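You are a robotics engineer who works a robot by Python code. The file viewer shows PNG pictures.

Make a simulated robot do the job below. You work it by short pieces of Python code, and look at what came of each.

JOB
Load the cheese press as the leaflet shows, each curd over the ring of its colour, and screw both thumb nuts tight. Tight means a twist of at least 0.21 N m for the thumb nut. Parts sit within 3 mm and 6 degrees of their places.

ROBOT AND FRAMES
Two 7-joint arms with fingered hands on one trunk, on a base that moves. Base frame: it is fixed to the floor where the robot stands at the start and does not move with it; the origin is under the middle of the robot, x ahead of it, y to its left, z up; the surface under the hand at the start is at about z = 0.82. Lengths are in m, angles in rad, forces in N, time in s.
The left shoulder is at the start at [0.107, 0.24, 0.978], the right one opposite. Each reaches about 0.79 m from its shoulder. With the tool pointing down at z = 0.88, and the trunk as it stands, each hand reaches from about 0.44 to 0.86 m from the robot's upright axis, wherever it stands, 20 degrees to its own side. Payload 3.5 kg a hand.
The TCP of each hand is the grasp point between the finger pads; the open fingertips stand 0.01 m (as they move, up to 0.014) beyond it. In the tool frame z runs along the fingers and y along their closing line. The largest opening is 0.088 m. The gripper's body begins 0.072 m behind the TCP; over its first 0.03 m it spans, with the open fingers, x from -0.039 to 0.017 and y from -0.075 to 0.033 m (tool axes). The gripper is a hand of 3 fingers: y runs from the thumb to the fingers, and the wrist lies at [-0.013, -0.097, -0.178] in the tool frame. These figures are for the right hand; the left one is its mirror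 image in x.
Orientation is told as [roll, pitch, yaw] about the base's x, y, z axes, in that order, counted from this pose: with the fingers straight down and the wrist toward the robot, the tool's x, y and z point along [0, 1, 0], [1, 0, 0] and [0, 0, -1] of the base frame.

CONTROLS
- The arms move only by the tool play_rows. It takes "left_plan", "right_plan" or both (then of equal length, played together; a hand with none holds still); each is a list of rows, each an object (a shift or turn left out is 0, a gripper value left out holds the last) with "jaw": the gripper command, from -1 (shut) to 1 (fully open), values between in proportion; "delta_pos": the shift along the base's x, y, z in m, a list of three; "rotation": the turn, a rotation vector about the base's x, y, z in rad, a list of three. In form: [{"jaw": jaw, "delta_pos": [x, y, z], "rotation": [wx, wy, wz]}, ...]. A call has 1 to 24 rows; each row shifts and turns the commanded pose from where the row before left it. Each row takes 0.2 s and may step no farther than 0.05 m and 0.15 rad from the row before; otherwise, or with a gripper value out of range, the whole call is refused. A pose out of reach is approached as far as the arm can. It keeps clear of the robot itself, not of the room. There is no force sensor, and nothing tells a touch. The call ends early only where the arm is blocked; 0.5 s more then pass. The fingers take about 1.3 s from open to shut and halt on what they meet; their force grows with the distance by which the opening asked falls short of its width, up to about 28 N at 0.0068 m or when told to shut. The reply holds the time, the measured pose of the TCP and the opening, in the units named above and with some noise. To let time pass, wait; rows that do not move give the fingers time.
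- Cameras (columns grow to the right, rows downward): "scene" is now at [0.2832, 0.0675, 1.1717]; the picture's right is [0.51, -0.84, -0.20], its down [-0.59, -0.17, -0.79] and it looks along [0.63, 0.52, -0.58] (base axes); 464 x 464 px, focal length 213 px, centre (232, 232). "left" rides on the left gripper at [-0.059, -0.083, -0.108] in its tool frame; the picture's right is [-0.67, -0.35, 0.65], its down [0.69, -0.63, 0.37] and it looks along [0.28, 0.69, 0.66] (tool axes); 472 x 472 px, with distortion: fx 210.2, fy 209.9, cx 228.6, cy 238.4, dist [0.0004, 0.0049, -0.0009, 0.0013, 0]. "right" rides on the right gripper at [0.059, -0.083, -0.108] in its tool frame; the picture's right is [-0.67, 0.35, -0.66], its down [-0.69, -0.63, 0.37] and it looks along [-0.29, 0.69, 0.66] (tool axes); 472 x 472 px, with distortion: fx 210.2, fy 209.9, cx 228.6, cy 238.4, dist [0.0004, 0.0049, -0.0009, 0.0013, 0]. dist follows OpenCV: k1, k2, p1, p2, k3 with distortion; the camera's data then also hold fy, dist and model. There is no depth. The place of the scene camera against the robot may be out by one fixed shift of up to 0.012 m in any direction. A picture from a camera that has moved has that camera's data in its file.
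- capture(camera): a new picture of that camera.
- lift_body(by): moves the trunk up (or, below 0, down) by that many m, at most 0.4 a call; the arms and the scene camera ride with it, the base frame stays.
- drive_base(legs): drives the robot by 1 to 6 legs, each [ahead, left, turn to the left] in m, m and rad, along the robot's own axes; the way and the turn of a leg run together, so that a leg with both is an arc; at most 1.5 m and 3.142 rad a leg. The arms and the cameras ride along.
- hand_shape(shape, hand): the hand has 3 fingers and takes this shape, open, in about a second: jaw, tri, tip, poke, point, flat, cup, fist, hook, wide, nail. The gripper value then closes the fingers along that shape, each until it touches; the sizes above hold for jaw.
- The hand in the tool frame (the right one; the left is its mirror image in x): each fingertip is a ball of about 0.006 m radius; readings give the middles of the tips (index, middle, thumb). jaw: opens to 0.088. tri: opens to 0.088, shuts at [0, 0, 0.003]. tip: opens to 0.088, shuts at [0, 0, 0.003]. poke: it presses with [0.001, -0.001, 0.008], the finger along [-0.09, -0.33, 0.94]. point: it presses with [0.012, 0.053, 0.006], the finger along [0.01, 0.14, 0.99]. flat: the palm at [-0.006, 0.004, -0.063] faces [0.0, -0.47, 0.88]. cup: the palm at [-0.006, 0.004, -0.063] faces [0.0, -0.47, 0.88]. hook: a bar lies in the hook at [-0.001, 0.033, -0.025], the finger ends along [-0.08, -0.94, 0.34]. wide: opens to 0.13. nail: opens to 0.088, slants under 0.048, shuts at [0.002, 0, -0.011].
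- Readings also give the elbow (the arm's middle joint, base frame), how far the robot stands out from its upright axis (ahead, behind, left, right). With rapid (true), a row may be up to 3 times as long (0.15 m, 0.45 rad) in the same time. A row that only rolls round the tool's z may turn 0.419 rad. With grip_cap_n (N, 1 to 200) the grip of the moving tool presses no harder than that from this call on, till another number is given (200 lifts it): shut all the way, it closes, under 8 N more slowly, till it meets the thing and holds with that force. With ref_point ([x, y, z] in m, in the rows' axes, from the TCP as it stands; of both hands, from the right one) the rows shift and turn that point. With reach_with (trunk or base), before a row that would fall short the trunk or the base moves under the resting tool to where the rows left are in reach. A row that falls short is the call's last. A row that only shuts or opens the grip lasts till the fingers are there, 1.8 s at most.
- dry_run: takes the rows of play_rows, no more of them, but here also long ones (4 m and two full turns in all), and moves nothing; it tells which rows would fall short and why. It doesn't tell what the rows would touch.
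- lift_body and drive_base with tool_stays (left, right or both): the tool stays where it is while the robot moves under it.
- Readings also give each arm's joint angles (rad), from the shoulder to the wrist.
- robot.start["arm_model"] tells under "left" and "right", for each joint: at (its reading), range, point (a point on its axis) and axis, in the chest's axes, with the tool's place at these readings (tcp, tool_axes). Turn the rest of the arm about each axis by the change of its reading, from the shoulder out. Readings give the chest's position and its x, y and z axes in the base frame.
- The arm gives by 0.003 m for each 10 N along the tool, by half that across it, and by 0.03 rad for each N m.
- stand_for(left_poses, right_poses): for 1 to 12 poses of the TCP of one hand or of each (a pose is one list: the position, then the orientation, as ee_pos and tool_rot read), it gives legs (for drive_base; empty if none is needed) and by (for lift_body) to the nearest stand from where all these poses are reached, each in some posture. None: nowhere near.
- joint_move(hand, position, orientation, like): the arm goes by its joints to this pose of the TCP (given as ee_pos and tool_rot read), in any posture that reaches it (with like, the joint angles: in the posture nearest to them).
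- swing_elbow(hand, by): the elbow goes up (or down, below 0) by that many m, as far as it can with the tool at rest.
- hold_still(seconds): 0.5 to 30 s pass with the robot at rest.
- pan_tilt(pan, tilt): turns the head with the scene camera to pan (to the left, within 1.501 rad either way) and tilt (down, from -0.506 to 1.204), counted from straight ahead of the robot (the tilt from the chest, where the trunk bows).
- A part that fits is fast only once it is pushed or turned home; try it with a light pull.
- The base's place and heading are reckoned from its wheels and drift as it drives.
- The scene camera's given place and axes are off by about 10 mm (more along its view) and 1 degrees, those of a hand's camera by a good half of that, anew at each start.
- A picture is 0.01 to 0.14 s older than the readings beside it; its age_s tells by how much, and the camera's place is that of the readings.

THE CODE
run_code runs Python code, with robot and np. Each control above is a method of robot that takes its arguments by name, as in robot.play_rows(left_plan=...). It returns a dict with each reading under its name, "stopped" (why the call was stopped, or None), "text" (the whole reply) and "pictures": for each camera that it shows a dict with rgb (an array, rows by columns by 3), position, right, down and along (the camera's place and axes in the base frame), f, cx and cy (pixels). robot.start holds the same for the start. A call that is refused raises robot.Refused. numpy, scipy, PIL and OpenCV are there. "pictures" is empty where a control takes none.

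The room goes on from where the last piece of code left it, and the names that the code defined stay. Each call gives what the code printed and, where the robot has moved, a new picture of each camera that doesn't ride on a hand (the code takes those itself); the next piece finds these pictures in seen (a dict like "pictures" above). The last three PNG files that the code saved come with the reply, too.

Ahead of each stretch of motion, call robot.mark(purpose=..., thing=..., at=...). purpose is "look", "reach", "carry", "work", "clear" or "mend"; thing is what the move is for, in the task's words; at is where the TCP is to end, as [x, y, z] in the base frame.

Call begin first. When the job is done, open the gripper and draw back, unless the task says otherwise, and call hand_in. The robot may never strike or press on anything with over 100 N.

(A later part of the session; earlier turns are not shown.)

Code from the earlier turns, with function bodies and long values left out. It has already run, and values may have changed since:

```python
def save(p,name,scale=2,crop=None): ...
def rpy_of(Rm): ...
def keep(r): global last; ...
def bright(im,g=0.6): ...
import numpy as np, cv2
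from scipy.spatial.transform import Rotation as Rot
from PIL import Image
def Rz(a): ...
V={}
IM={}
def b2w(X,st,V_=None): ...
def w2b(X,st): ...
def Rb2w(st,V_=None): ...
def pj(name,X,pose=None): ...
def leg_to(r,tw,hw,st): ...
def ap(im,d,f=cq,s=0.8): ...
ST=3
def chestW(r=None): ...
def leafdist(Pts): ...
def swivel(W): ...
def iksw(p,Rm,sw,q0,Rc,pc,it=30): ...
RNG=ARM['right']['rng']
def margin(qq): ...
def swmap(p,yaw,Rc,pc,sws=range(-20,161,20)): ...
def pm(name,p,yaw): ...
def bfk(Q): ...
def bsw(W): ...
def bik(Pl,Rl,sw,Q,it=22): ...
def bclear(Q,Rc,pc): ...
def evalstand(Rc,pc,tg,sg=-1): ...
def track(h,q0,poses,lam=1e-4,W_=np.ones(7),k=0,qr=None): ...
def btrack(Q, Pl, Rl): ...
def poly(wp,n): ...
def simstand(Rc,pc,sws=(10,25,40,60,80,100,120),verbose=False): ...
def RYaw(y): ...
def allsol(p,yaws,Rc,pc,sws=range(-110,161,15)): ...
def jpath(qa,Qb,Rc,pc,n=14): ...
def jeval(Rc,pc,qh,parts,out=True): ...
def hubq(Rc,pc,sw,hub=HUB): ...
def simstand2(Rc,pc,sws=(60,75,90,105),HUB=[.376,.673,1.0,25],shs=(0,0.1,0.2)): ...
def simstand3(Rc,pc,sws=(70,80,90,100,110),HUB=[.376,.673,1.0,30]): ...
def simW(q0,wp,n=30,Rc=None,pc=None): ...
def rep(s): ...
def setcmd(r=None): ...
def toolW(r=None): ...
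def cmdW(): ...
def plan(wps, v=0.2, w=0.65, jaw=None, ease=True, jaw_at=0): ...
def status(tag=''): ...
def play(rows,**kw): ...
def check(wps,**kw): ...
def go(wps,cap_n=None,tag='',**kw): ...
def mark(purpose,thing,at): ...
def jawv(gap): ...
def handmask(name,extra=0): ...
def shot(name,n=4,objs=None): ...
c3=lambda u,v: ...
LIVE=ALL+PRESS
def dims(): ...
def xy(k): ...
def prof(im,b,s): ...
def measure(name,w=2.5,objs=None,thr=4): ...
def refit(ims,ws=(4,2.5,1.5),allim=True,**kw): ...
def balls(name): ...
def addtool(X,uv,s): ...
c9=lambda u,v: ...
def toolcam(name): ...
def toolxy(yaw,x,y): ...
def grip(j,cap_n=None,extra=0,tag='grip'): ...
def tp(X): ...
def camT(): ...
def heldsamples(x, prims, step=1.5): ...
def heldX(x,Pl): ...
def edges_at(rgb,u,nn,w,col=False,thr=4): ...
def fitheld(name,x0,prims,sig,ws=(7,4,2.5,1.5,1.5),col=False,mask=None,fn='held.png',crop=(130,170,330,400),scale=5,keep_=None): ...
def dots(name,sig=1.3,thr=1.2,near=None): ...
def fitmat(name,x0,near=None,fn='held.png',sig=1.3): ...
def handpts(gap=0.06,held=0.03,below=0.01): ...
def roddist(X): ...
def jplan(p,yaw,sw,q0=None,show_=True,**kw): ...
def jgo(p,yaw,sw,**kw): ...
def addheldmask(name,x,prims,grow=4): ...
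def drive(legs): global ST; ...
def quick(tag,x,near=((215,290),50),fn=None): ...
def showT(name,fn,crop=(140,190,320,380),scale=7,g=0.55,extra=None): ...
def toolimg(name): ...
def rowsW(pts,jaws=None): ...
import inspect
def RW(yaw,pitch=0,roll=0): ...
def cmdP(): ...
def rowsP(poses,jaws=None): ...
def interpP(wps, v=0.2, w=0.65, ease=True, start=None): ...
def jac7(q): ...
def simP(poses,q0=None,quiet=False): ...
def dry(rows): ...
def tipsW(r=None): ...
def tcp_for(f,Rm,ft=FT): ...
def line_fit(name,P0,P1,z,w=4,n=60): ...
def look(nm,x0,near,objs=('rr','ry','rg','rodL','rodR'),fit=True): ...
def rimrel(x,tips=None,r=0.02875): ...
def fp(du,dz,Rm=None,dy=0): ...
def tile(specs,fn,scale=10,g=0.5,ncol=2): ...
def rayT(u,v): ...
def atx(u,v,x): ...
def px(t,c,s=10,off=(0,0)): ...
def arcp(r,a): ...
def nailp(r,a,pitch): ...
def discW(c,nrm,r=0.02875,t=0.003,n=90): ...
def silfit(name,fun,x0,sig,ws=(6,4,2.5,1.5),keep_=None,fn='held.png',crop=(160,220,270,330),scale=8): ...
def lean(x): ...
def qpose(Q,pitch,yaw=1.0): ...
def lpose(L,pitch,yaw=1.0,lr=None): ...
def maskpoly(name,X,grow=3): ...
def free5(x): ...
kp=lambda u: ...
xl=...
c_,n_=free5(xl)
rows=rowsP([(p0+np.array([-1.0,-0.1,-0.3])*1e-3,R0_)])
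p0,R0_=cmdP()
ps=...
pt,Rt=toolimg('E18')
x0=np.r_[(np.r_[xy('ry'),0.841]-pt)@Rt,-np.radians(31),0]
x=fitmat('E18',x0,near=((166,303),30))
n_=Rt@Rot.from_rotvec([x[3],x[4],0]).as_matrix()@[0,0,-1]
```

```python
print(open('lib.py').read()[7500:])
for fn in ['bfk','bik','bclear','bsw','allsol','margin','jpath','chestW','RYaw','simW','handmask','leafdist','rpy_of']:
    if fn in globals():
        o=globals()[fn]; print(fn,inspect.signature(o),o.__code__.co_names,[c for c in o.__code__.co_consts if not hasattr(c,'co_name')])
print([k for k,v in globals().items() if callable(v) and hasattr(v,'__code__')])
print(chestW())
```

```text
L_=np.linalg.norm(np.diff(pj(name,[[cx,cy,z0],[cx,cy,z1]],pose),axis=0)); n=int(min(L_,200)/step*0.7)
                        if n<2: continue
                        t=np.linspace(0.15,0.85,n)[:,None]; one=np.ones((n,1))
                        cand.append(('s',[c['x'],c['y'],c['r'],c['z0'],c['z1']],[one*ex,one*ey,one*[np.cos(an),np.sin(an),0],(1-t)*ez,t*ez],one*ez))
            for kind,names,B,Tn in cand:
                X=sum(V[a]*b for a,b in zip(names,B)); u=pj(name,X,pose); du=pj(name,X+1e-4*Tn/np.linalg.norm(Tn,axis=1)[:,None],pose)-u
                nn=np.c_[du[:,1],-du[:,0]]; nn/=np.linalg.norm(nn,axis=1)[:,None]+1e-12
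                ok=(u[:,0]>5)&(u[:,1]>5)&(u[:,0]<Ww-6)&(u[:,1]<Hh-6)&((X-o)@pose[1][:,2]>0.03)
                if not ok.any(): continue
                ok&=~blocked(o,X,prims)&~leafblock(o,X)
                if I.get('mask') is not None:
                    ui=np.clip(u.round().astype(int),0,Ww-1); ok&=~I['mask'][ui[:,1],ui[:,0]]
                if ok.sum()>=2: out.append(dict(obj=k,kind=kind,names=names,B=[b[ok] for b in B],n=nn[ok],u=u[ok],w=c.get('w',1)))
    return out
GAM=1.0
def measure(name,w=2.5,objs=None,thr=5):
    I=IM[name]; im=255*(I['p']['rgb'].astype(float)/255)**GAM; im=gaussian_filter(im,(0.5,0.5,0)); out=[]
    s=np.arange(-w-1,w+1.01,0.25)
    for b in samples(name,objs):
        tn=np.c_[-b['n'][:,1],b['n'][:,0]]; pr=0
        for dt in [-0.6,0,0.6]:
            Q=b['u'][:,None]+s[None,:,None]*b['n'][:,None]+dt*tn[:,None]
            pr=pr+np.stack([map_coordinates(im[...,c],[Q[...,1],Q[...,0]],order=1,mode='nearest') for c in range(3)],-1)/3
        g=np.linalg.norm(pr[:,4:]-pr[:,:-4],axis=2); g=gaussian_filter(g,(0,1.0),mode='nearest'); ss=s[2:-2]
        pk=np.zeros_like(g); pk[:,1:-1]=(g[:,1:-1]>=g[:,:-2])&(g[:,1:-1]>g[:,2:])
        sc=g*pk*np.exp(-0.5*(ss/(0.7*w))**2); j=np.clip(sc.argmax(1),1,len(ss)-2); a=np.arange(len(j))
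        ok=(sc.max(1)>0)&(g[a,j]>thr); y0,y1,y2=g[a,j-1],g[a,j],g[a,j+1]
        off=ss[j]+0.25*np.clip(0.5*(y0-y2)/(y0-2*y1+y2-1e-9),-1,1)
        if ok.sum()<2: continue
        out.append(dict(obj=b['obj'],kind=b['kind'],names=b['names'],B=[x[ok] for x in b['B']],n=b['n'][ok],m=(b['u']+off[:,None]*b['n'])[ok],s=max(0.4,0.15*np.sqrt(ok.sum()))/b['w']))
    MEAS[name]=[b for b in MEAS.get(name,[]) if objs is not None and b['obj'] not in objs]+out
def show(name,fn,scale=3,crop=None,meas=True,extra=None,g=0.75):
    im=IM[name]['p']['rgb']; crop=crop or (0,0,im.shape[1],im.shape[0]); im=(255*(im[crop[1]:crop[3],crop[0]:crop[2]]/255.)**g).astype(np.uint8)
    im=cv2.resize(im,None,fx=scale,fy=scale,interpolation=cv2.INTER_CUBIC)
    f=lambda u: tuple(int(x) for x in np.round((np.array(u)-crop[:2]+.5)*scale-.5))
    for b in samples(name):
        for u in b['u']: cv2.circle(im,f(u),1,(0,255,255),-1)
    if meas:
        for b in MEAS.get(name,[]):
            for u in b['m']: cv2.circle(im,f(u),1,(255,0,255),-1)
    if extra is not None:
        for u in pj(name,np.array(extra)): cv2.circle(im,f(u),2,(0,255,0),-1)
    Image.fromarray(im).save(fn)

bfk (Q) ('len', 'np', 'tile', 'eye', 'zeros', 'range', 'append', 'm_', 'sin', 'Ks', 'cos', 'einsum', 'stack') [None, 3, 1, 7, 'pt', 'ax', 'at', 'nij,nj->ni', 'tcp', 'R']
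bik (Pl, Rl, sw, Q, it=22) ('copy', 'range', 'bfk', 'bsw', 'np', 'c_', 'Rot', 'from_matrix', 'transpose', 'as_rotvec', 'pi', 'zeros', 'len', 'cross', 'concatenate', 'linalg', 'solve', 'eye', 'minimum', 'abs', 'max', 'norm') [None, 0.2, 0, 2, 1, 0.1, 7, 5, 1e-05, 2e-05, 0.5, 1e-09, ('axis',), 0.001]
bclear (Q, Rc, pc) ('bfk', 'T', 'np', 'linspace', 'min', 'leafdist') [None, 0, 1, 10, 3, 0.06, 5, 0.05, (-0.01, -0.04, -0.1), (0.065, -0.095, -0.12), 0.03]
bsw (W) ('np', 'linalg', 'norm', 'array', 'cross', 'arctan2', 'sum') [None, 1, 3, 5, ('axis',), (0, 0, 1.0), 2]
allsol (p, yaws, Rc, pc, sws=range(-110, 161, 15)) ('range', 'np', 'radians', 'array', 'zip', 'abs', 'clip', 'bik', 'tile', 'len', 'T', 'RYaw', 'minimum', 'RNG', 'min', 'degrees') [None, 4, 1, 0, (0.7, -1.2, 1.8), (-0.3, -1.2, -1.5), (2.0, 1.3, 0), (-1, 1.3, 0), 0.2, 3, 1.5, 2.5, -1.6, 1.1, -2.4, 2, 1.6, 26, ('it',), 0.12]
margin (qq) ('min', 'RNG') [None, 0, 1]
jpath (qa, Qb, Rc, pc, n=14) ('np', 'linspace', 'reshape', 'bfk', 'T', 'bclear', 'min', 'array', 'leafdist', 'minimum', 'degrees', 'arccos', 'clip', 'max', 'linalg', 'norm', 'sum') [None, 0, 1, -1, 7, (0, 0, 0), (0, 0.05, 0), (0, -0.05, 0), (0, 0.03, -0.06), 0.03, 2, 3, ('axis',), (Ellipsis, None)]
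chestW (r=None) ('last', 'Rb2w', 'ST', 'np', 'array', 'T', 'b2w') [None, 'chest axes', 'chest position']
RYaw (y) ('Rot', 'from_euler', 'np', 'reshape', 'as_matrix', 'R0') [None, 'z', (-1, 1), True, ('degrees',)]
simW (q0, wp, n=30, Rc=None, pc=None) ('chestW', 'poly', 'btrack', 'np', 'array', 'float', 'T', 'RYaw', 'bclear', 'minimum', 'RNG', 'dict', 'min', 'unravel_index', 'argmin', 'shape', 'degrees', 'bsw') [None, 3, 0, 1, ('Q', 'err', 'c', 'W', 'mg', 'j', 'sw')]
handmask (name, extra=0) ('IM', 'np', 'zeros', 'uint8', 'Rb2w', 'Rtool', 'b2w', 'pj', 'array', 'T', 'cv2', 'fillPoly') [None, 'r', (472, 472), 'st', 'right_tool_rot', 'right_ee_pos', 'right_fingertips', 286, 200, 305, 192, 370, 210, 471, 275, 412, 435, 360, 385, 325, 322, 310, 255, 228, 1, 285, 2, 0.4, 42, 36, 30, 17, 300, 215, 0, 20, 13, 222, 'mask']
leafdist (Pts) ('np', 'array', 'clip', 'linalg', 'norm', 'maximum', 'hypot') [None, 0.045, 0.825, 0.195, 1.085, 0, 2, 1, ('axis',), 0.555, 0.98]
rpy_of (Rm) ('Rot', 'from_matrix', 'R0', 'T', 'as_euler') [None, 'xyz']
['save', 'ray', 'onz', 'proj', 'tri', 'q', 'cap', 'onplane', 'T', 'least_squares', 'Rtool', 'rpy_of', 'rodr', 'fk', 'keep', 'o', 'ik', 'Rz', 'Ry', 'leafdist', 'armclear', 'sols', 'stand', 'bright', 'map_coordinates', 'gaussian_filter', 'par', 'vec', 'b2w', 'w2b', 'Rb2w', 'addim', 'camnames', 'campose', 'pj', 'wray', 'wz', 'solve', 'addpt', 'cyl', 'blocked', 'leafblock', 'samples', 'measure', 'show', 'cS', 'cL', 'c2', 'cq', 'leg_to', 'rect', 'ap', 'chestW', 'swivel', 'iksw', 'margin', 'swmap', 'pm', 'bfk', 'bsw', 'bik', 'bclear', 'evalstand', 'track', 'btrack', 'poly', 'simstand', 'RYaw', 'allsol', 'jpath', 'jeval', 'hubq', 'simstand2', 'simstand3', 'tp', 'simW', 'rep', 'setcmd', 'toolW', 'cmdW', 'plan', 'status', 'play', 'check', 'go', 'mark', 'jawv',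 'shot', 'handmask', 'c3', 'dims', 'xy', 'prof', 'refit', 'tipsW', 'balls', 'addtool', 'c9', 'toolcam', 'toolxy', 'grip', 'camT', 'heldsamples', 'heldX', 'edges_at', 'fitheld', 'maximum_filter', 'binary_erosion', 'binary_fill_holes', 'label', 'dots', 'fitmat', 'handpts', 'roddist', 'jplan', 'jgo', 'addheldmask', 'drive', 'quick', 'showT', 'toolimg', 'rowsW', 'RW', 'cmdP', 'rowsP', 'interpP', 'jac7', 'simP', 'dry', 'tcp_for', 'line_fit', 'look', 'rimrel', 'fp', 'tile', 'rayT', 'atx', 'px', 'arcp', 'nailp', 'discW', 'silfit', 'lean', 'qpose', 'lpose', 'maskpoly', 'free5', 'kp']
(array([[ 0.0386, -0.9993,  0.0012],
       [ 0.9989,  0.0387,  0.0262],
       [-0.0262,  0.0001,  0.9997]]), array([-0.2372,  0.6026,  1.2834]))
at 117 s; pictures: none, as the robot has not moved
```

```python
lib7='''
def chest_at(x,y,h,z=1.283):
    Rc0=np.array([[1,0,0.0262],[0,1,0],[-0.0262,0,1.]]); Rh=Rz(np.radians(h)); return Rh@Rc0,np.array([x,y,z])+Rh@[-0.0235,0,0]
def branch(P,yaws,sws,Rc,pc,q0=None):
    # all (target,yaw,swivel) solutions in the present wrist branch, by continuation
    P=np.atleast_2d(P); G=np.array([(i,y,s) for i in range(len(P)) for y in yaws for s in sws]); n=len(G)
    q0=np.array([-0.6,1.2,0.05,1.5,0.95,-0.8,1.4]) if q0 is None else q0
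    t,Rr,pts,_=bfk(q0[None]); y0=np.degrees(rpy_of(Rc@Rr[0])[2]); s0=bsw(pts)[0]; Q=np.tile(q0,(n,1)); Pl=(P[G[:,0].astype(int)]-pc)@Rc
    for f in [0.25,0.5,0.75,1]:
        Q,ok=bik(t+(Pl-t)*f,Rc.T@RYaw(y0+(G[:,1]-y0)*f),s0+(np.radians(G[:,2])-s0)*f,Q,it=5 if f<1 else 12)
    c,W=bclear(Q,Rc,pc); mg=np.minimum(Q-RNG[:,0],RNG[:,1]-Q); return G,Q,ok,c,mg.min(1),mg.argmin(1),W
'''
open('lib7.py','w').write(lib7); exec(lib7)
TG={k:np.r_[xy(k),0.845] for k in ['mat1','mat2','m1','m2','m3','cg','cy','cr','f1','f2','f3','sp1','sp2','w1','w2','n1','n2']}; TG['bar']=np.array([0.272,0.19,0.84])
names=list(TG); yaws=np.arange(-90,121,15); sws=np.arange(40,151,15)
import time; t0=time.time()
for stand in [(-0.2345,0.5,88),(-0.2386,0.626,88),(-0.30,0.55,70)]:
    Rc,pc=chest_at(*stand); G,Q,ok,c,mg,j,W=branch([TG[k] for k in names],yaws,sws,Rc,pc)
    print(stand)
    for i,k in enumerate(names):
        m=(G[:,0]==i)&ok&(c>0.03); 
        if not m.any(): print('  ',k,'none'); continue
        b=np.where(m)[0][mg[m].argmax()]; print('  ',k,'best margin %.2f joint %d yaw %d sw %d'%(mg[b],j[b]+1,G[b,1],G[b,2]),Q[b].round(2))
print(time.time()-t0)
```

```text
(-0.2345, 0.5, 88)
   mat1 best margin 0.17 joint 1 yaw -90 sw 40 [-0.98  1.06 -0.42  2.33  1.2  -1.78 -2.03]
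   mat2 best margin 0.41 joint 2 yaw 75 sw 145 [-0.65  0.01  2.03  1.16  2.   -2.38 -1.14]
   m1 best margin 0.24 joint 2 yaw 120 sw 115 [-0.91 -0.16  1.44  1.43  2.22 -2.46 -1.53]
   m2 best margin 0.34 joint 1 yaw 75 sw 145 [-0.81  0.03  2.19  0.76  1.92 -2.48 -1.48]
   m3 best margin 0.53 joint 1 yaw -75 sw 145 [-0.62  0.51  1.68  0.75  0.33 -1.2   1.39]
   cg best margin 0.27 joint 2 yaw 120 sw 130 [-0.72 -0.13  1.03  2.01  1.9  -2.04 -1.01]
   cy best margin 0.33 joint 2 yaw 120 sw 130 [-0.69 -0.07  1.28  1.78  2.09 -2.3  -1.09]
   cr best margin 0.61 joint 2 yaw -90 sw 145 [-0.53  0.21  1.56  1.35  0.45 -1.79  1.97]
   f1 best margin 0.82 joint 7 yaw -60 sw 145 [-0.33  0.43  0.98  1.46  0.53 -1.97  2.18]
   f2 best margin 0.58 joint 2 yaw -90 sw 145 [-0.49  0.18  1.4   1.52  0.55 -2.03  2.24]
   f3 best margin 0.69 joint 1 yaw -90 sw 145 [-0.46  0.47  1.38  1.13  0.49 -1.87  2.18]
   sp1 best margin 0.63 joint 1 yaw 90 sw 145 [-0.52  0.27  1.52  1.3   1.87 -2.06 -0.98]
   sp2 best margin 0.35 joint 3 yaw 15 sw 145 [-0.77 -0.04  2.22  0.89  1.69 -1.66 -1.02]
   w1 best margin 0.70 joint 1 yaw 105 sw 145 [-0.45  0.35  1.32  1.35  1.88 -2.08 -0.97]
   w2 best margin 0.54 joint 1 yaw -75 sw 145 [-0.61  0.17  1.8   1.16  0.41 -1.31  1.29]
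   n1 best margin 0.52 joint 6 yaw 120 sw 145 [-0.48  0.14  1.28  1.66  2.01 -2.34 -0.91]
   n2 best margin 0.49 joint 2 yaw 105 sw 145 [-0.51  0.09  1.52  1.56  2.01 -2.34 -0.95]
   bar best margin 0.48 joint 2 yaw 60 sw 145 [-0.64  0.08  1.95  1.12  1.84 -2.03 -1.08]
(-0.2386, 0.626, 88)
   mat1 best margin 0.13 joint 2 yaw 120 sw 115 [-0.89 -0.27  1.4   1.63  2.2  -2.43 -1.44]
   mat2 best margin 0.39 joint 1 yaw 15 sw 145 [-0.76  0.02  2.16  0.88  1.66 -1.6  -0.98]
   m1 best margin 0.34 joint 3 yaw 45 sw 145 [-0.77 -0.04  2.23  0.88  1.86 -2.11 -1.23]
   m2 best margin 0.27 joint 3 yaw -15 sw 145 [-0.87 -0.05  2.29  0.65  1.56 -1.34 -0.94]
   m3 none
   cg best margin 0.26 joint 1 yaw 120 sw 115 [-0.89 -0.11  1.14  1.76  2.1  -2.11 -1.29]
   cy best margin 0.37 joint 2 yaw 105 sw 130 [-0.73 -0.04  1.58  1.43  2.16 -2.4  -1.21]
   cr best margin 0.49 joint 1 yaw -75 sw 145 [-0.66  0.34  1.78  0.89  0.37 -1.19  1.25]
   f1 best margin 0.64 joint 1 yaw 15 sw 145 [-0.51  0.26  1.5   1.35  1.11 -1.17 -0.11]
   f2 best margin 0.58 joint 1 yaw -75 sw 145 [-0.57  0.2   1.67  1.26  0.4  -1.46  1.5 ]
   f3 best margin 0.57 joint 1 yaw -75 sw 145 [-0.59  0.53  1.61  0.78  0.33 -1.28  1.49]
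   sp1 best margin 0.56 joint 1 yaw 45 sw 145 [-0.59  0.16  1.76  1.23  1.64 -1.64 -0.81]
   sp2 best margin 0.37 joint 1 yaw -90 sw 145 [-0.79  0.12  2.09  0.78  0.41 -1.04  1.01]
   w1 best margin 0.61 joint 1 yaw 75 sw 145 [-0.55  0.25  1.59  1.27  1.79 -1.9  -0.94]
   w2 none
   n1 best margin 0.46 joint 1 yaw 120 sw 130 [-0.69  0.2   1.33  1.4   2.14 -2.33 -1.2 ]
   n2 best margin 0.54 joint 6 yaw 90 sw 145 [-0.6   0.17  1.77  1.21  1.98 -2.33 -1.1 ]
   bar best margin 0.45 joint 1 yaw 0 sw 145 [-0.7   0.06  2.06  0.99  1.46 -1.31 -0.7 ]
(-0.3, 0.55, 70)
   mat1 best margin 0.45 joint 2 yaw 120 sw 130 [-0.69  0.05  1.02  1.86  2.06 -2.29 -1.08]
   mat2 best margin 0.57 joint 1 yaw 60 sw 145 [-0.58  0.26  1.67  1.17  1.84 -2.   -1.03]
   m1 best margin 0.46 joint 2 yaw 75 sw 145 [-0.55  0.06  1.72  1.43  2.01 -2.35 -1.  ]
   m2 best margin 0.49 joint 1 yaw 45 sw 145 [-0.67  0.15  1.92  1.05  1.85 -2.04 -1.1 ]
   m3 none
   cg best margin 0.58 joint 6 yaw 120 sw 145 [-0.44  0.2   0.95  1.79  1.96 -2.28 -0.88]
   cy best margin 0.58 joint 6 yaw 105 sw 145 [-0.45  0.22  1.2   1.61  1.98 -2.28 -0.92]
   cr best margin 0.81 joint 1 yaw -90 sw 145 [-0.34  0.62  1.2   1.    0.43 -1.71  2.02]
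   f1 best margin 1.06 joint 2 yaw -45 sw 145 [-0.05  0.66  0.68  1.14  0.4  -1.6   1.77]
   f2 best margin 0.82 joint 1 yaw -75 sw 145 [-0.33  0.49  1.07  1.31  0.45 -1.77  1.95]
   f3 best margin 0.89 joint 4 yaw -60 sw 145 [-0.25  0.7   1.07  0.92  0.36 -1.38  1.55]
   sp1 best margin 0.85 joint 1 yaw 90 sw 145 [-0.3   0.69  1.15  0.91  1.81 -1.91 -1.13]
   sp2 best margin 0.52 joint 2 yaw -90 sw 145 [-0.53  0.12  1.61  1.44  0.41 -1.55  1.55]
   w1 best margin 0.93 joint 1 yaw 90 sw 145 [-0.22  0.65  0.98  1.08  1.75 -1.78 -0.97]
   w2 best margin 0.68 joint 4 yaw -90 sw 145 [-0.45  0.69  1.39  0.72  0.33 -1.38  1.71]
   n1 best margin 0.83 joint 1 yaw 105 sw 145 [-0.32  0.44  0.98  1.43  1.85 -2.03 -0.91]
   n2 best margin 0.75 joint 1 yaw 90 sw 145 [-0.4   0.4   1.18  1.37  1.83 -1.99 -0.93]
   bar best margin 0.66 joint 2 yaw -90 sw 145 [-0.44  0.26  1.22  1.53  0.49 -1.92  2.1 ]
4.1086390018463135
at 117 s; pictures: none, as the robot has not moved
```

```python
print([ (n,IM[n]['st'],IM[n]['r']['time_s'],IM[n]['r']['robot x, y, heading']) for n in IM if IM[n].get('r') and 'robot x, y, heading' in IM[n]['r']][:16])
fr=['mat1','mat2','m1','m2','m3','cg','cy','cr','sp2','bar','w2','f3']
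res=[]; t0=time.time()
for x in [-0.24,-0.30,-0.36,-0.42]:
  for y in [0.15,0.25,0.35,0.45,0.55]:
    for h in [88,70,55,40,25]:
        if x+0.23*np.cos(np.radians(h))+0.21*np.sin(np.radians(h))>-0.015: continue
        Rc,pc=chest_at(x,y,h); G,Q,ok,c,mg,j,W=branch([TG[k] for k in fr],h+np.array([-110,-90,-70,-50]),[75,90],Rc,pc)
        mg=np.where(ok&(c>0.04),mg,-1); res.append((x,y,h,[mg[G[:,0]==i].max() for i in range(len(fr))]))
print(time.time()-t0); print(fr)
for x,y,h,m in res:
    if np.sum(np.array(m)>0.33)>=5: print(x,y,h,np.round(m,2))
```

```text
[('A1', 3, 28.0, [0.0569, 0.3694, 1.851]), ('A2', 3, 30.6, [0.0569, 0.3694, 1.851]), ('A3', 3, 32.9, [0.0569, 0.3694, 1.851]), ('A4', 3, 35.8, [0.0569, 0.3694, 1.851]), ('A5', 3, 37.7, [0.0569, 0.3694, 1.851]), ('A6', 3, 39.5, [0.0569, 0.3694, 1.851]), ('A7', 3, 41.4, [0.0569, 0.3694, 1.851]), ('B1', 3, 44.0, [0.0569, 0.3694, 1.851]), ('C1', 4, 48.2, [0.019, 0.4877, 1.853]), ('C2', 4, 49.9, [0.0191, 0.4874, 1.853]), ('C3', 4, 51.1, [0.0191, 0.4874, 1.853]), ('Q', 4, 54.2, [0.0191, 0.4874, 1.853]), ('C4', 4, 57.3, [0.0191, 0.4874, 1.853]), ('C5', 4, 59.0, [0.0191, 0.4874, 1.853]), ('C6', 4, 63.5, [0.0191, 0.4874, 1.853]), ('C7', 4, 66.2, [0.0191, 0.4874, 1.853])]
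10.70539402961731
['mat1', 'mat2', 'm1', 'm2', 'm3', 'cg', 'cy', 'cr', 'sp2', 'bar', 'w2', 'f3']
-0.3 0.15 88 [ 0.43  0.2   0.21  0.    0.31  0.66  0.56  0.36 -0.03  0.34  0.15  0.7 ]
-0.3 0.15 70 [0.51 0.37 0.39 0.19 0.76 0.62 0.7  0.81 0.26 0.57 0.48 1.16]
-0.3 0.25 70 [0.52 0.34 0.24 0.12 0.62 0.56 0.51 0.56 0.09 0.48 0.36 0.99]
-0.3 0.35 70 [ 0.3   0.19  0.14 -0.05  0.48  0.41  0.4   0.43  0.    0.31  0.24  0.82]
-0.36 0.15 88 [0.45 0.3  0.28 0.04 0.46 0.8  0.71 0.46 0.02 0.37 0.23 0.86]
-0.36 0.15 70 [0.53 0.53 0.37 0.25 1.   0.84 0.89 0.95 0.29 0.75 0.63 0.73]
-0.36 0.15 55 [ 0.35  0.64  0.48  0.43  0.84 -1.    0.75  1.19  0.46  0.89  1.07 -1.  ]
-0.36 0.15 40 [ 0.33  0.59  0.4   0.51 -1.   -1.    0.64  0.77  0.57  0.83  1.21 -1.  ]
-0.36 0.15 25 [ 0.12  0.5   0.24  0.51 -1.   -1.   -1.   -1.    0.48  0.76  0.7  -1.  ]
-0.36 0.25 70 [0.4  0.43 0.3  0.18 0.87 0.76 0.67 0.72 0.16 0.56 0.48 0.9 ]
-0.36 0.25 55 [ 0.32  0.57  0.37  0.3   0.85 -1.    0.72  1.21  0.47  0.81  0.92  0.59]
-0.36 0.25 40 [ 0.19  0.71  0.41  0.37  0.41 -1.    0.6   1.01  0.58  0.95  1.24 -1.  ]
-0.36 0.25 25 [ 0.19  0.55  0.39  0.43 -1.   -1.   -1.   -1.    0.73  0.8   0.89 -1.  ]
-0.36 0.35 70 [0.36 0.27 0.25 0.02 0.74 0.55 0.56 0.58 0.07 0.4  0.36 0.89]
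-0.36 0.35 55 [ 0.39  0.53  0.37  0.26  0.69 -1.    0.68  1.    0.34  0.73  0.82  0.7 ]
-0.36 0.35 40 [ 0.21  0.67  0.44  0.42 -1.   -1.    0.6   1.07  0.64  0.93  1.16 -1.  ]
-0.36 0.35 25 [ 0.42  0.74  0.42  0.51 -1.   -1.    0.26  0.55  0.76  0.93  0.88 -1.  ]
-0.36 0.45 70 [ 0.27  0.14  0.07 -0.01 -1.    0.46  0.47  0.45  0.07  0.26  0.42  0.78]
-0.36 0.45 55 [ 0.32  0.47  0.3   0.15 -1.   -1.    0.6   0.9   0.23  0.57  0.72  0.64]
-0.36 0.45 40 [ 0.42  0.73  0.48  0.42 -1.   -1.    0.75  0.98  0.53  0.98  0.97 -1.  ]
-0.36 0.45 25 [ 0.47  0.87  0.59  0.61 -1.   -1.    0.23  0.56  0.9   1.15  0.68 -1.  ]
-0.36 0.55 40 [ 0.39  0.69  0.53  0.38 -1.   -1.    0.69  0.75  0.54  0.92  0.49 -1.  ]
-0.36 0.55 25 [ 0.45  0.97  0.67  0.7  -1.   -1.    0.36 -1.    0.95  1.22 -1.   -1.  ]
-0.42 0.15 88 [ 0.58  0.33  0.28  0.08  0.5   0.98  0.88  0.6   0.08  0.44  0.34 -1.  ]
-0.42 0.15 70 [ 0.74  0.71  0.51  0.38  0.4   1.07  1.09  1.02  0.36  0.95  0.84 -1.  ]
-0.42 0.15 55 [ 0.58  0.84  0.64  0.45 -1.   -1.    0.99  0.76  0.64  1.14  1.1  -1.  ]
-0.42 0.15 40 [ 0.56  0.81  0.5   0.57 -1.   -1.   -1.   -1.    0.77  0.98  0.79 -1.  ]
-0.42 0.25 88 [ 0.45  0.15  0.13 -0.02 -1.    0.67  0.56  0.44  0.03  0.26  0.36 -1.  ]
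-0.42 0.25 70 [ 0.54  0.5   0.45  0.24 -1.    0.93  0.87  0.94  0.25  0.67  0.66 -1.  ]
-0.42 0.25 55 [ 0.57  0.77  0.53  0.44 -1.   -1.    0.95  0.88  0.58  1.05  1.08 -1.  ]
-0.42 0.25 40 [ 0.43  0.94  0.63  0.53 -1.   -1.    0.86  0.24  0.77  1.16  0.85 -1.  ]
-0.42 0.25 25 [ 0.45  0.78  0.46  0.57 -1.   -1.   -1.   -1.    0.89  0.67 -1.   -1.  ]
-0.42 0.35 70 [ 0.44  0.36  0.32  0.09 -1.    0.73  0.74  0.81  0.15  0.52  0.57 -1.  ]
-0.42 0.35 55 [ 0.54  0.67  0.51  0.34 -1.   -1.    0.88  0.87  0.47  0.92  0.92 -1.  ]
-0.42 0.35 40 [ 0.45  0.89  0.62  0.58 -1.   -1.    0.83  0.48  0.84  1.2   0.72 -1.  ]
-0.42 0.35 25 [ 0.35  0.93  0.62  0.7  -1.   -1.    0.24 -1.    0.99  0.91 -1.   -1.  ]
-0.42 0.45 70 [ 0.39  0.23  0.14  0.05 -1.    0.6   0.55  0.71  0.16  0.38  0.53 -1.  ]
-0.42 0.45 55 [ 0.47  0.58  0.41  0.25 -1.   -1.    0.81  0.68  0.35  0.75  0.58 -1.  ]
-0.42 0.45 40 [ 0.6   0.95  0.65  0.58 -1.   -1.    0.95 -1.    0.74  1.23  0.17 -1.  ]
-0.42 0.45 25 [ 0.43  1.13  0.79  0.79 -1.   -1.    0.5  -1.    1.14  0.95 -1.   -1.  ]
-0.42 0.55 55 [ 0.47  0.47  0.32  0.2  -1.   -1.    0.73 -1.    0.36  0.71 -1.   -1.  ]
-0.42 0.55 40 [ 0.56  0.91  0.7   0.55 -1.   -1.    0.92 -1.    0.77  1.07 -1.   -1.  ]
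-0.42 0.55 25 [ 0.63  1.24  0.87  0.96 -1.   -1.    0.58 -1.    1.08  0.82 -1.   -1.  ]
at 117 s; pictures: none, as the robot has not moved
```

```python
PT={'rr':np.r_[xy('rr'),0.85],'ry':np.r_[xy('ry'),0.85],'rg':np.r_[xy('rg'),0.85],'rodR':np.r_[xy('rodR'),0.93],'rodL':np.r_[xy('rodL'),0.93]}
HP,hr=handpts(gap=0.075,held=0)
for k in ['rr','ry','rg']:
    print(k,[(y,round(float(min((roddist(np.r_[xy(k),z]+HP@RW(y).T)-hr).min() for z in [0.85,0.87,0.9,0.94])),3)) for y in range(-30,181,15)])
YW={'rr':[0,10,20,30],'ry':[15,30,45,60,75],'rg':[30,45,60],'rodR':[30,60,90],'rodL':[45,75,105]}
for x in [-0.24,-0.28,-0.32,-0.36]:
  for y in [0.5,0.6,0.7]:
    for h in [100,88,70,55]:
      for z in [1.283]:
        if x+0.23*abs(np.cos(np.radians(h)))+0.21*np.sin(np.radians(h))>-0.015: continue
        Rc,pc=chest_at(x,y,h,z); out=[]
        for k in PT:
            G,Q,ok,c,mg,j,W=branch([PT[k]],YW[k],[45,60,75,90],Rc,pc); s=np.where(ok,np.minimum(c,mg*0.25),-1); b=s.argmax(); out.append('%s %.3f/%.2f'%(k,c[b],mg[b]) if s[b]>0 else k+' --')
        print(x,y,h,z,' | '.join(out))
```

```text
rr [(-30, 0.013), (-15, 0.011), (0, 0.011), (15, 0.011), (30, 0.011), (45, -0.002), (60, -0.015), (75, -0.028), (90, -0.024), (105, -0.011), (120, 0.002), (135, 0.015), (150, 0.027), (165, 0.03), (180, 0.031)]
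ry [(-30, 0.032), (-15, 0.058), (0, 0.085), (15, 0.093), (30, 0.08), (45, 0.069), (60, 0.06), (75, 0.055), (90, 0.055), (105, 0.029), (120, 0.01), (135, 0.011), (150, 0.032), (165, 0.058), (180, 0.085)]
rg [(-30, 0.027), (-15, 0.031), (0, 0.031), (15, 0.031), (30, 0.03), (45, 0.022), (60, 0.009), (75, -0.006), (90, -0.008), (105, -0.012), (120, -0.002), (135, 0.009), (150, 0.013), (165, 0.011), (180, 0.011)]
-0.24 0.5 88 1.283 rr 0.053/0.62 | ry 0.097/0.89 | rg 0.077/1.06 | rodR 0.096/0.21 | rodL 0.098/0.46
-0.24 0.6 88 1.283 rr 0.041/0.17 | ry 0.093/0.38 | rg 0.080/0.88 | rodR 0.096/0.08 | rodL 0.106/0.56
-0.24 0.7 88 1.283 rr -- | ry 0.036/0.14 | rg 0.075/0.30 | rodR 0.074/0.01 | rodL 0.109/0.35
-0.28 0.5 100 1.283 rr 0.034/0.14 | ry 0.076/0.37 | rg 0.061/0.84 | rodR 0.096/0.09 | rodL 0.086/0.31
-0.28 0.5 88 1.283 rr 0.043/0.65 | ry 0.078/1.02 | rg 0.060/1.09 | rodR 0.096/0.28 | rodL 0.081/0.27
-0.28 0.6 100 1.283 rr 0.010/0.00 | ry 0.031/0.17 | rg 0.063/0.29 | rodR 0.082/0.01 | rodL 0.097/0.38
-0.28 0.6 88 1.283 rr 0.035/0.16 | ry 0.076/0.47 | rg 0.066/0.99 | rodR 0.096/0.14 | rodL 0.094/0.38
-0.28 0.7 100 1.283 rr -- | ry 0.013/0.06 | rg 0.019/0.12 | rodR -- | rodL 0.056/0.24
-0.28 0.7 88 1.283 rr 0.002/0.03 | ry 0.046/0.16 | rg 0.062/0.37 | rodR 0.065/0.07 | rodL 0.098/0.40
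-0.32 0.5 100 1.283 rr 0.026/0.16 | ry 0.042/0.28 | rg 0.041/0.92 | rodR 0.096/0.15 | rodL 0.063/0.50
-0.32 0.5 88 1.283 rr 0.029/0.71 | ry 0.048/1.04 | rg 0.038/0.87 | rodR 0.096/0.37 | rodL 0.063/0.79
-0.32 0.5 70 1.283 rr 0.027/0.89 | ry 0.037/0.60 | rg 0.006/0.19 | rodR 0.096/0.65 | rodL 0.040/0.65
-0.32 0.5 55 1.283 rr 0.015/0.60 | ry -- | rg -- | rodR 0.096/0.59 | rodL --
-0.32 0.6 100 1.283 rr 0.009/0.00 | ry 0.036/0.17 | rg 0.036/0.37 | rodR 0.069/0.08 | rodL 0.063/0.27
-0.32 0.6 88 1.283 rr 0.023/0.22 | ry 0.047/0.54 | rg 0.047/1.04 | rodR 0.086/0.22 | rodL 0.063/0.61
-0.32 0.6 70 1.283 rr 0.025/0.98 | ry 0.040/0.29 | rg 0.039/0.75 | rodR 0.096/0.56 | rodL 0.063/0.80
-0.32 0.6 55 1.283 rr 0.019/0.72 | ry 0.029/0.68 | rg 0.005/0.08 | rodR 0.096/0.54 | rodL 0.040/0.78
-0.32 0.7 100 1.283 rr -- | ry 0.023/0.06 | rg 0.026/0.12 | rodR 0.040/0.06 | rodL 0.078/0.23
-0.32 0.7 88 1.283 rr 0.005/0.03 | ry 0.038/0.20 | rg 0.045/0.47 | rodR 0.053/0.15 | rodL 0.081/0.26
-0.32 0.7 70 1.283 rr 0.016/0.67 | ry 0.040/1.02 | rg 0.035/1.07 | rodR 0.071/0.44 | rodL 0.063/0.55
-0.32 0.7 55 1.283 rr 0.015/1.03 | ry 0.034/0.85 | rg 0.030/0.70 | rodR 0.076/0.44 | rodL 0.063/0.36
-0.36 0.5 100 1.283 rr 0.012/0.25 | ry 0.018/0.56 | rg 0.010/0.94 | rodR 0.081/0.25 | rodL 0.049/0.52
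-0.36 0.5 88 1.283 rr 0.015/0.81 | ry 0.018/1.08 | rg 0.007/0.04 | rodR 0.093/0.49 | rodL 0.043/0.44
-0.36 0.5 70 1.283 rr 0.010/0.93 | ry 0.005/0.79 | rg -- | rodR 0.096/0.50 | rodL --
-0.36 0.5 55 1.283 rr -- | ry -- | rg -- | rodR 0.085/0.38 | rodL --
-0.36 0.6 100 1.283 rr 0.005/0.03 | ry 0.016/0.20 | rg 0.017/0.49 | rodR 0.053/0.17 | rodL 0.063/0.26
-0.36 0.6 88 1.283 rr 0.010/0.33 | ry 0.020/0.67 | rg 0.018/1.06 | rodR 0.068/0.34 | rodL 0.063/0.30
-0.36 0.6 70 1.283 rr 0.011/1.04 | ry 0.016/1.04 | rg 0.007/0.83 | rodR 0.081/0.43 | rodL 0.046/0.48
-0.36 0.6 55 1.283 rr 0.001/0.75 | ry -- | rg -- | rodR 0.077/0.39 | rodL --
-0.36 0.7 100 1.283 rr -- | ry 0.008/0.03 | rg 0.014/0.16 | rodR 0.034/0.17 | rodL 0.055/0.18
-0.36 0.7 88 1.283 rr 0.001/0.11 | ry 0.014/0.29 | rg 0.019/0.59 | rodR 0.040/0.28 | rodL 0.063/0.27
-0.36 0.7 70 1.283 rr 0.004/0.84 | ry 0.015/1.05 | rg 0.016/1.09 | rodR 0.055/0.38 | rodL 0.063/0.26
-0.36 0.7 55 1.283 rr -- | ry 0.006/0.63 | rg -- | rodR 0.055/0.53 | rodL 0.041/0.39
at 117 s; pictures: none, as the robot has not moved
```

```python
def dryW(wps):
    rows=rowsP([(np.array(a[:3]),RW(a[3])) for a in wps]); t=robot.dry_run(right_plan=rows)['text']; return t
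for k in ['mat1','mat2','m1','cg','cy']:
    for yw in [0,45,90]:
        t=dryW([[0.38,0.72,1.0,30],[0.36,0.52,1.0,30],[*xy(k),0.9,yw],[*xy(k),0.842,yw]]); print(k,yw,t.split('time_s')[0][:420].replace('\n',' '))
for k in ['mat1','mat2','m1','m2','cg','cy']:
    pb=w2b(np.r_[xy(k),0.842],ST); o=rpy_of(Rb2w(ST).T@RW(30)); r=robot.stand_for(right_poses=[[float(a) for a in np.r_[pb,o]]]); print(k,r['text'][:200])
```

```text
mat1 0 every row is in reach right fingertips at the last pose, as now bent (base frame): [[0.44, 0.368, 0.855], [0.429, 0.355, 0.884], [0.417, 0.36, 0.854]]
mat1 45 every row is in reach right fingertips at the last pose, as now bent (base frame): [[0.433, 0.374, 0.855], [0.434, 0.357, 0.884], [0.422, 0.352, 0.854]]
mat1 90 every row is in reach right fingertips at the last pose, as now bent (base frame): [[0.424, 0.373, 0.855], [0.437, 0.362, 0.884], [0.432, 0.349, 0.854]]
mat2 0 every row is in reach right fingertips at the last pose, as now bent (base frame): [[0.593, 0.209, 0.855], [0.582, 0.196, 0.884], [0.569, 0.201, 0.854]]
mat2 45 right hand would fall short: row 4 (row 4: the arm is stretched; short by 0.02 m and 0.0 rad; the last pose is in reach with the trunk moved by -0.05 m; with reach_with the robot looks for a place from which the rows are in reach) right fingertips at the last pose, as now bent (base frame): [[0.586, 0.215, 0.855], [0.587, 0.197, 0.884], [0.575, 0.192, 0.854]]
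mat2 90 right hand would fall short: row 3, 4 (row 3: the arm is stretched; short by 0.029 m and 0.07 rad; no clear posture reaches the last pose from here; it does with the base -0.1 m ahead and 0.0 to the left and the trunk moved by -0.15; it does with the tool turned by [-0.489, -0.175, 0.0] rad about the base axes; with reach_with the robot looks for a place from which the rows are in reach) right fingertips at the last 
m1 0 every row is in reach right fingertips at the last pose, as now bent (base frame): [[0.511, 0.215, 0.855], [0.5, 0.202, 0.884], [0.487, 0.207, 0.854]]
m1 45 every row is in reach right fingertips at the last pose, as now bent (base frame): [[0.504, 0.221, 0.855], [0.505, 0.203, 0.884], [0.493, 0.198, 0.854]]
m1 90 every row is in reach right fingertips at the last pose, as now bent (base frame): [[0.495, 0.22, 0.855], [0.508, 0.208, 0.884], [0.503, 0.196, 0.854]]
cg 0 every row is in reach right fingertips at the last pose, as now bent (base frame): [[0.474, 0.482, 0.855], [0.463, 0.469, 0.884], [0.451, 0.474, 0.854]]
cg 45 every row is in reach right fingertips at the last pose, as now bent (base frame): [[0.467, 0.488, 0.855], [0.468, 0.47, 0.884], [0.456, 0.465, 0.854]]
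cg 90 every row is in reach right fingertips at the last pose, as now bent (base frame): [[0.458, 0.487, 0.855], [0.471, 0.475, 0.884], [0.466, 0.463, 0.854]]
cy 0 every row is in reach right fingertips at the last pose, as now bent (base frame): [[0.533, 0.412, 0.855], [0.521, 0.398, 0.884], [0.509, 0.404, 0.854]]
cy 45 every row is in reach right fingertips at the last pose, as now bent (base frame): [[0.526, 0.418, 0.855], [0.527, 0.4, 0.884], [0.515, 0.395, 0.854]]
cy 90 every row is in reach right fingertips at the last pose, as now bent (base frame): [[0.517, 0.417, 0.855], [0.53, 0.405, 0.884], [0.524, 0.393, 0.854]]
mat1 legs: []
by: 0.0
mat2 legs: [[-0.15, 0.0, 0.0]]
by: 0.0
m1 legs: [[-0.075, 0.0, 0.0]]
by: -0.1
m2 legs: [[-0.225, 0.0, 0.0]]
by: 0.0
cg legs: []
by: 0.0
cy legs: []
by: 0.0
at 117 s; pictures: scene
```

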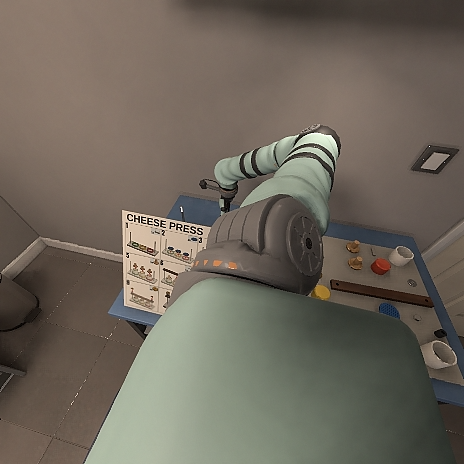

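```python
def topview(name,z,x0=0.0,x1=0.56,y0=-0.04,y1=0.56,s=1600):
    xs=np.arange(x1,x0,-1/s); ys=np.arange(y1,y0,-1/s); X,Y=np.meshgrid(xs,ys,indexing='ij'); u=pj(name,np.c_[X.ravel(),Y.ravel(),np.full(X.size,z)]).astype(np.float32)
    im=cv2.remap(bright(IM[name]['p']['rgb'],0.7),u[:,0].reshape(X.shape),u[:,1].reshape(X.shape),cv2.INTER_CUBIC); return im
im=topview('S3',0.835) if 'S3' in IM else None
Image.fromarray(im).save('top.png')
Image.fromarray(np.hstack([cv2.resize(bright(IM[n]['p']['rgb'],0.7),None,fx=2,fy=2,interpolation=cv2.INTER_CUBIC) for n in ['A1','A4']])).save('A.png')
for n in ['A1','A2','A3','A4','A5','A6','A7','B1']:
    r=IM[n]['r']; print(n,r['time_s'],b2w(r['right_ee_pos'],3),r['right_finger_gap'],r['right_fingertips'],r['right_joint angles'])
```

```text
A1 28.0 [0.3574 0.7835 1.1002] 0.0878 [[0.0055, 0.0493, 0.002], [-0.0089, 0.0497, 0.0031], [-0.0005, -0.0496, 0.0008]] [-0.836, 1.449, 0.771, 2.009, 1.401, -1.37, 1.445]
A2 30.6 [0.4425 0.4247 0.9698] 0.0748 [[0.0047, 0.0436, 0.0028], [-0.0089, 0.044, 0.0029], [0.0002, -0.044, 0.0018]] [-0.902, 0.41, 1.068, 1.915, 1.023, -1.401, 1.087]
A3 32.9 [0.4499 0.3676 0.8682] 0.0748 [[0.0047, 0.0436, 0.0028], [-0.0089, 0.044, 0.0029], [0.0002, -0.044, 0.0018]] [-0.784, 0.309, 1.018, 1.621, 0.757, -1.134, 1.011]
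A4 35.8 [0.4494 0.3706 0.8392] 0.0503 [[0.006, 0.0331, 0.0028], [-0.0092, 0.031, 0.003], [0.0007, -0.0303, 0.0019]] [-0.74, 0.298, 0.991, 1.545, 0.689, -1.054, 0.983]
A5 37.7 [0.4492 0.3703 0.8428] 0.0663 [[0.0048, 0.0391, 0.0032], [-0.0097, 0.039, 0.0036], [-0.0004, -0.0393, 0.0019]] [-0.742, 0.298, 0.991, 1.553, 0.693, -1.061, 0.986]
A6 39.5 [0.4529 0.3641 0.8426] 0.054 [[0.0052, 0.0328, 0.0022], [-0.0089, 0.0323, 0.0031], [0.0, -0.0336, 0.0022]] [-0.75, 0.311, 0.997, 1.532, 0.71, -1.047, 0.97]
A7 41.4 [0.4348 0.4287 0.997 ] 0.0529 [[0.0061, 0.0325, 0.0028], [-0.0081, 0.0329, 0.0038], [-0.0001, -0.0324, 0.0017]] [-0.899, 0.4, 1.14, 1.983, 1.105, -1.487, 1.047]
B1 44.0 [0.3725 0.7557 1.0001] 0.0178 [[0.005, 0.0142, 0.0037], [-0.009, 0.0119, 0.0044], [-0.0003, -0.0178, 0.003]] [-0.846, 1.405, 0.463, 1.93, 1.089, -0.99, 1.368]
at 117 s; pictures: top.png, A.png
```

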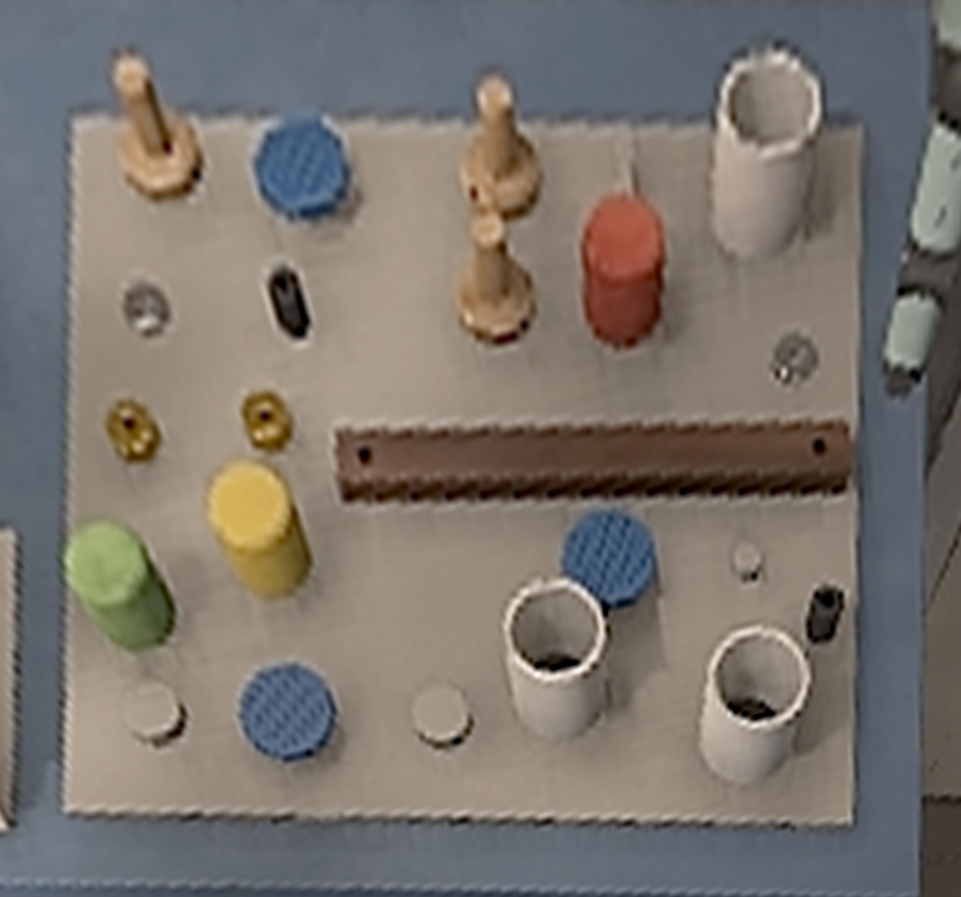

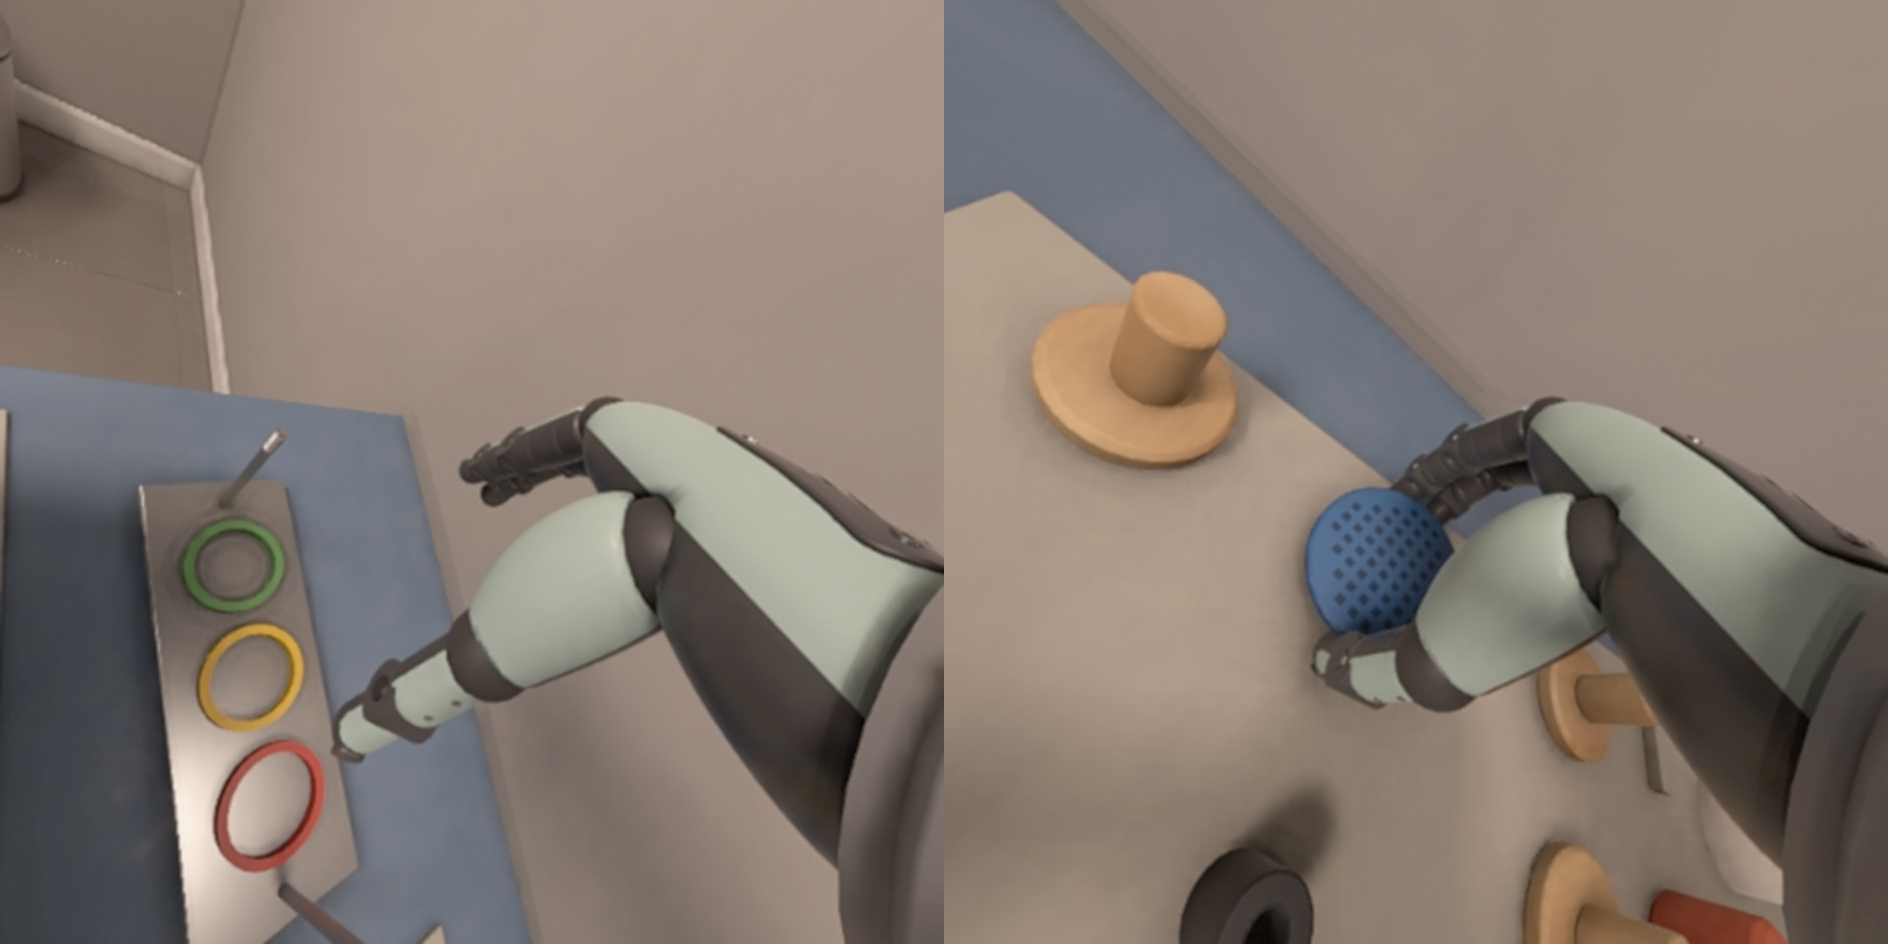

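```python
Image.fromarray(np.hstack([cv2.resize(bright(IM[n]['p']['rgb'],0.7),None,fx=2,fy=2,interpolation=cv2.INTER_CUBIC) for n in ['A2','A7']])).save('A.png')
tile([('A7',(150,230,290,370)),('A3',(150,230,290,370))],'t1.png',scale=6,g=0.8)
```

```text
at 117 s; pictures: A.png, t1.png
```

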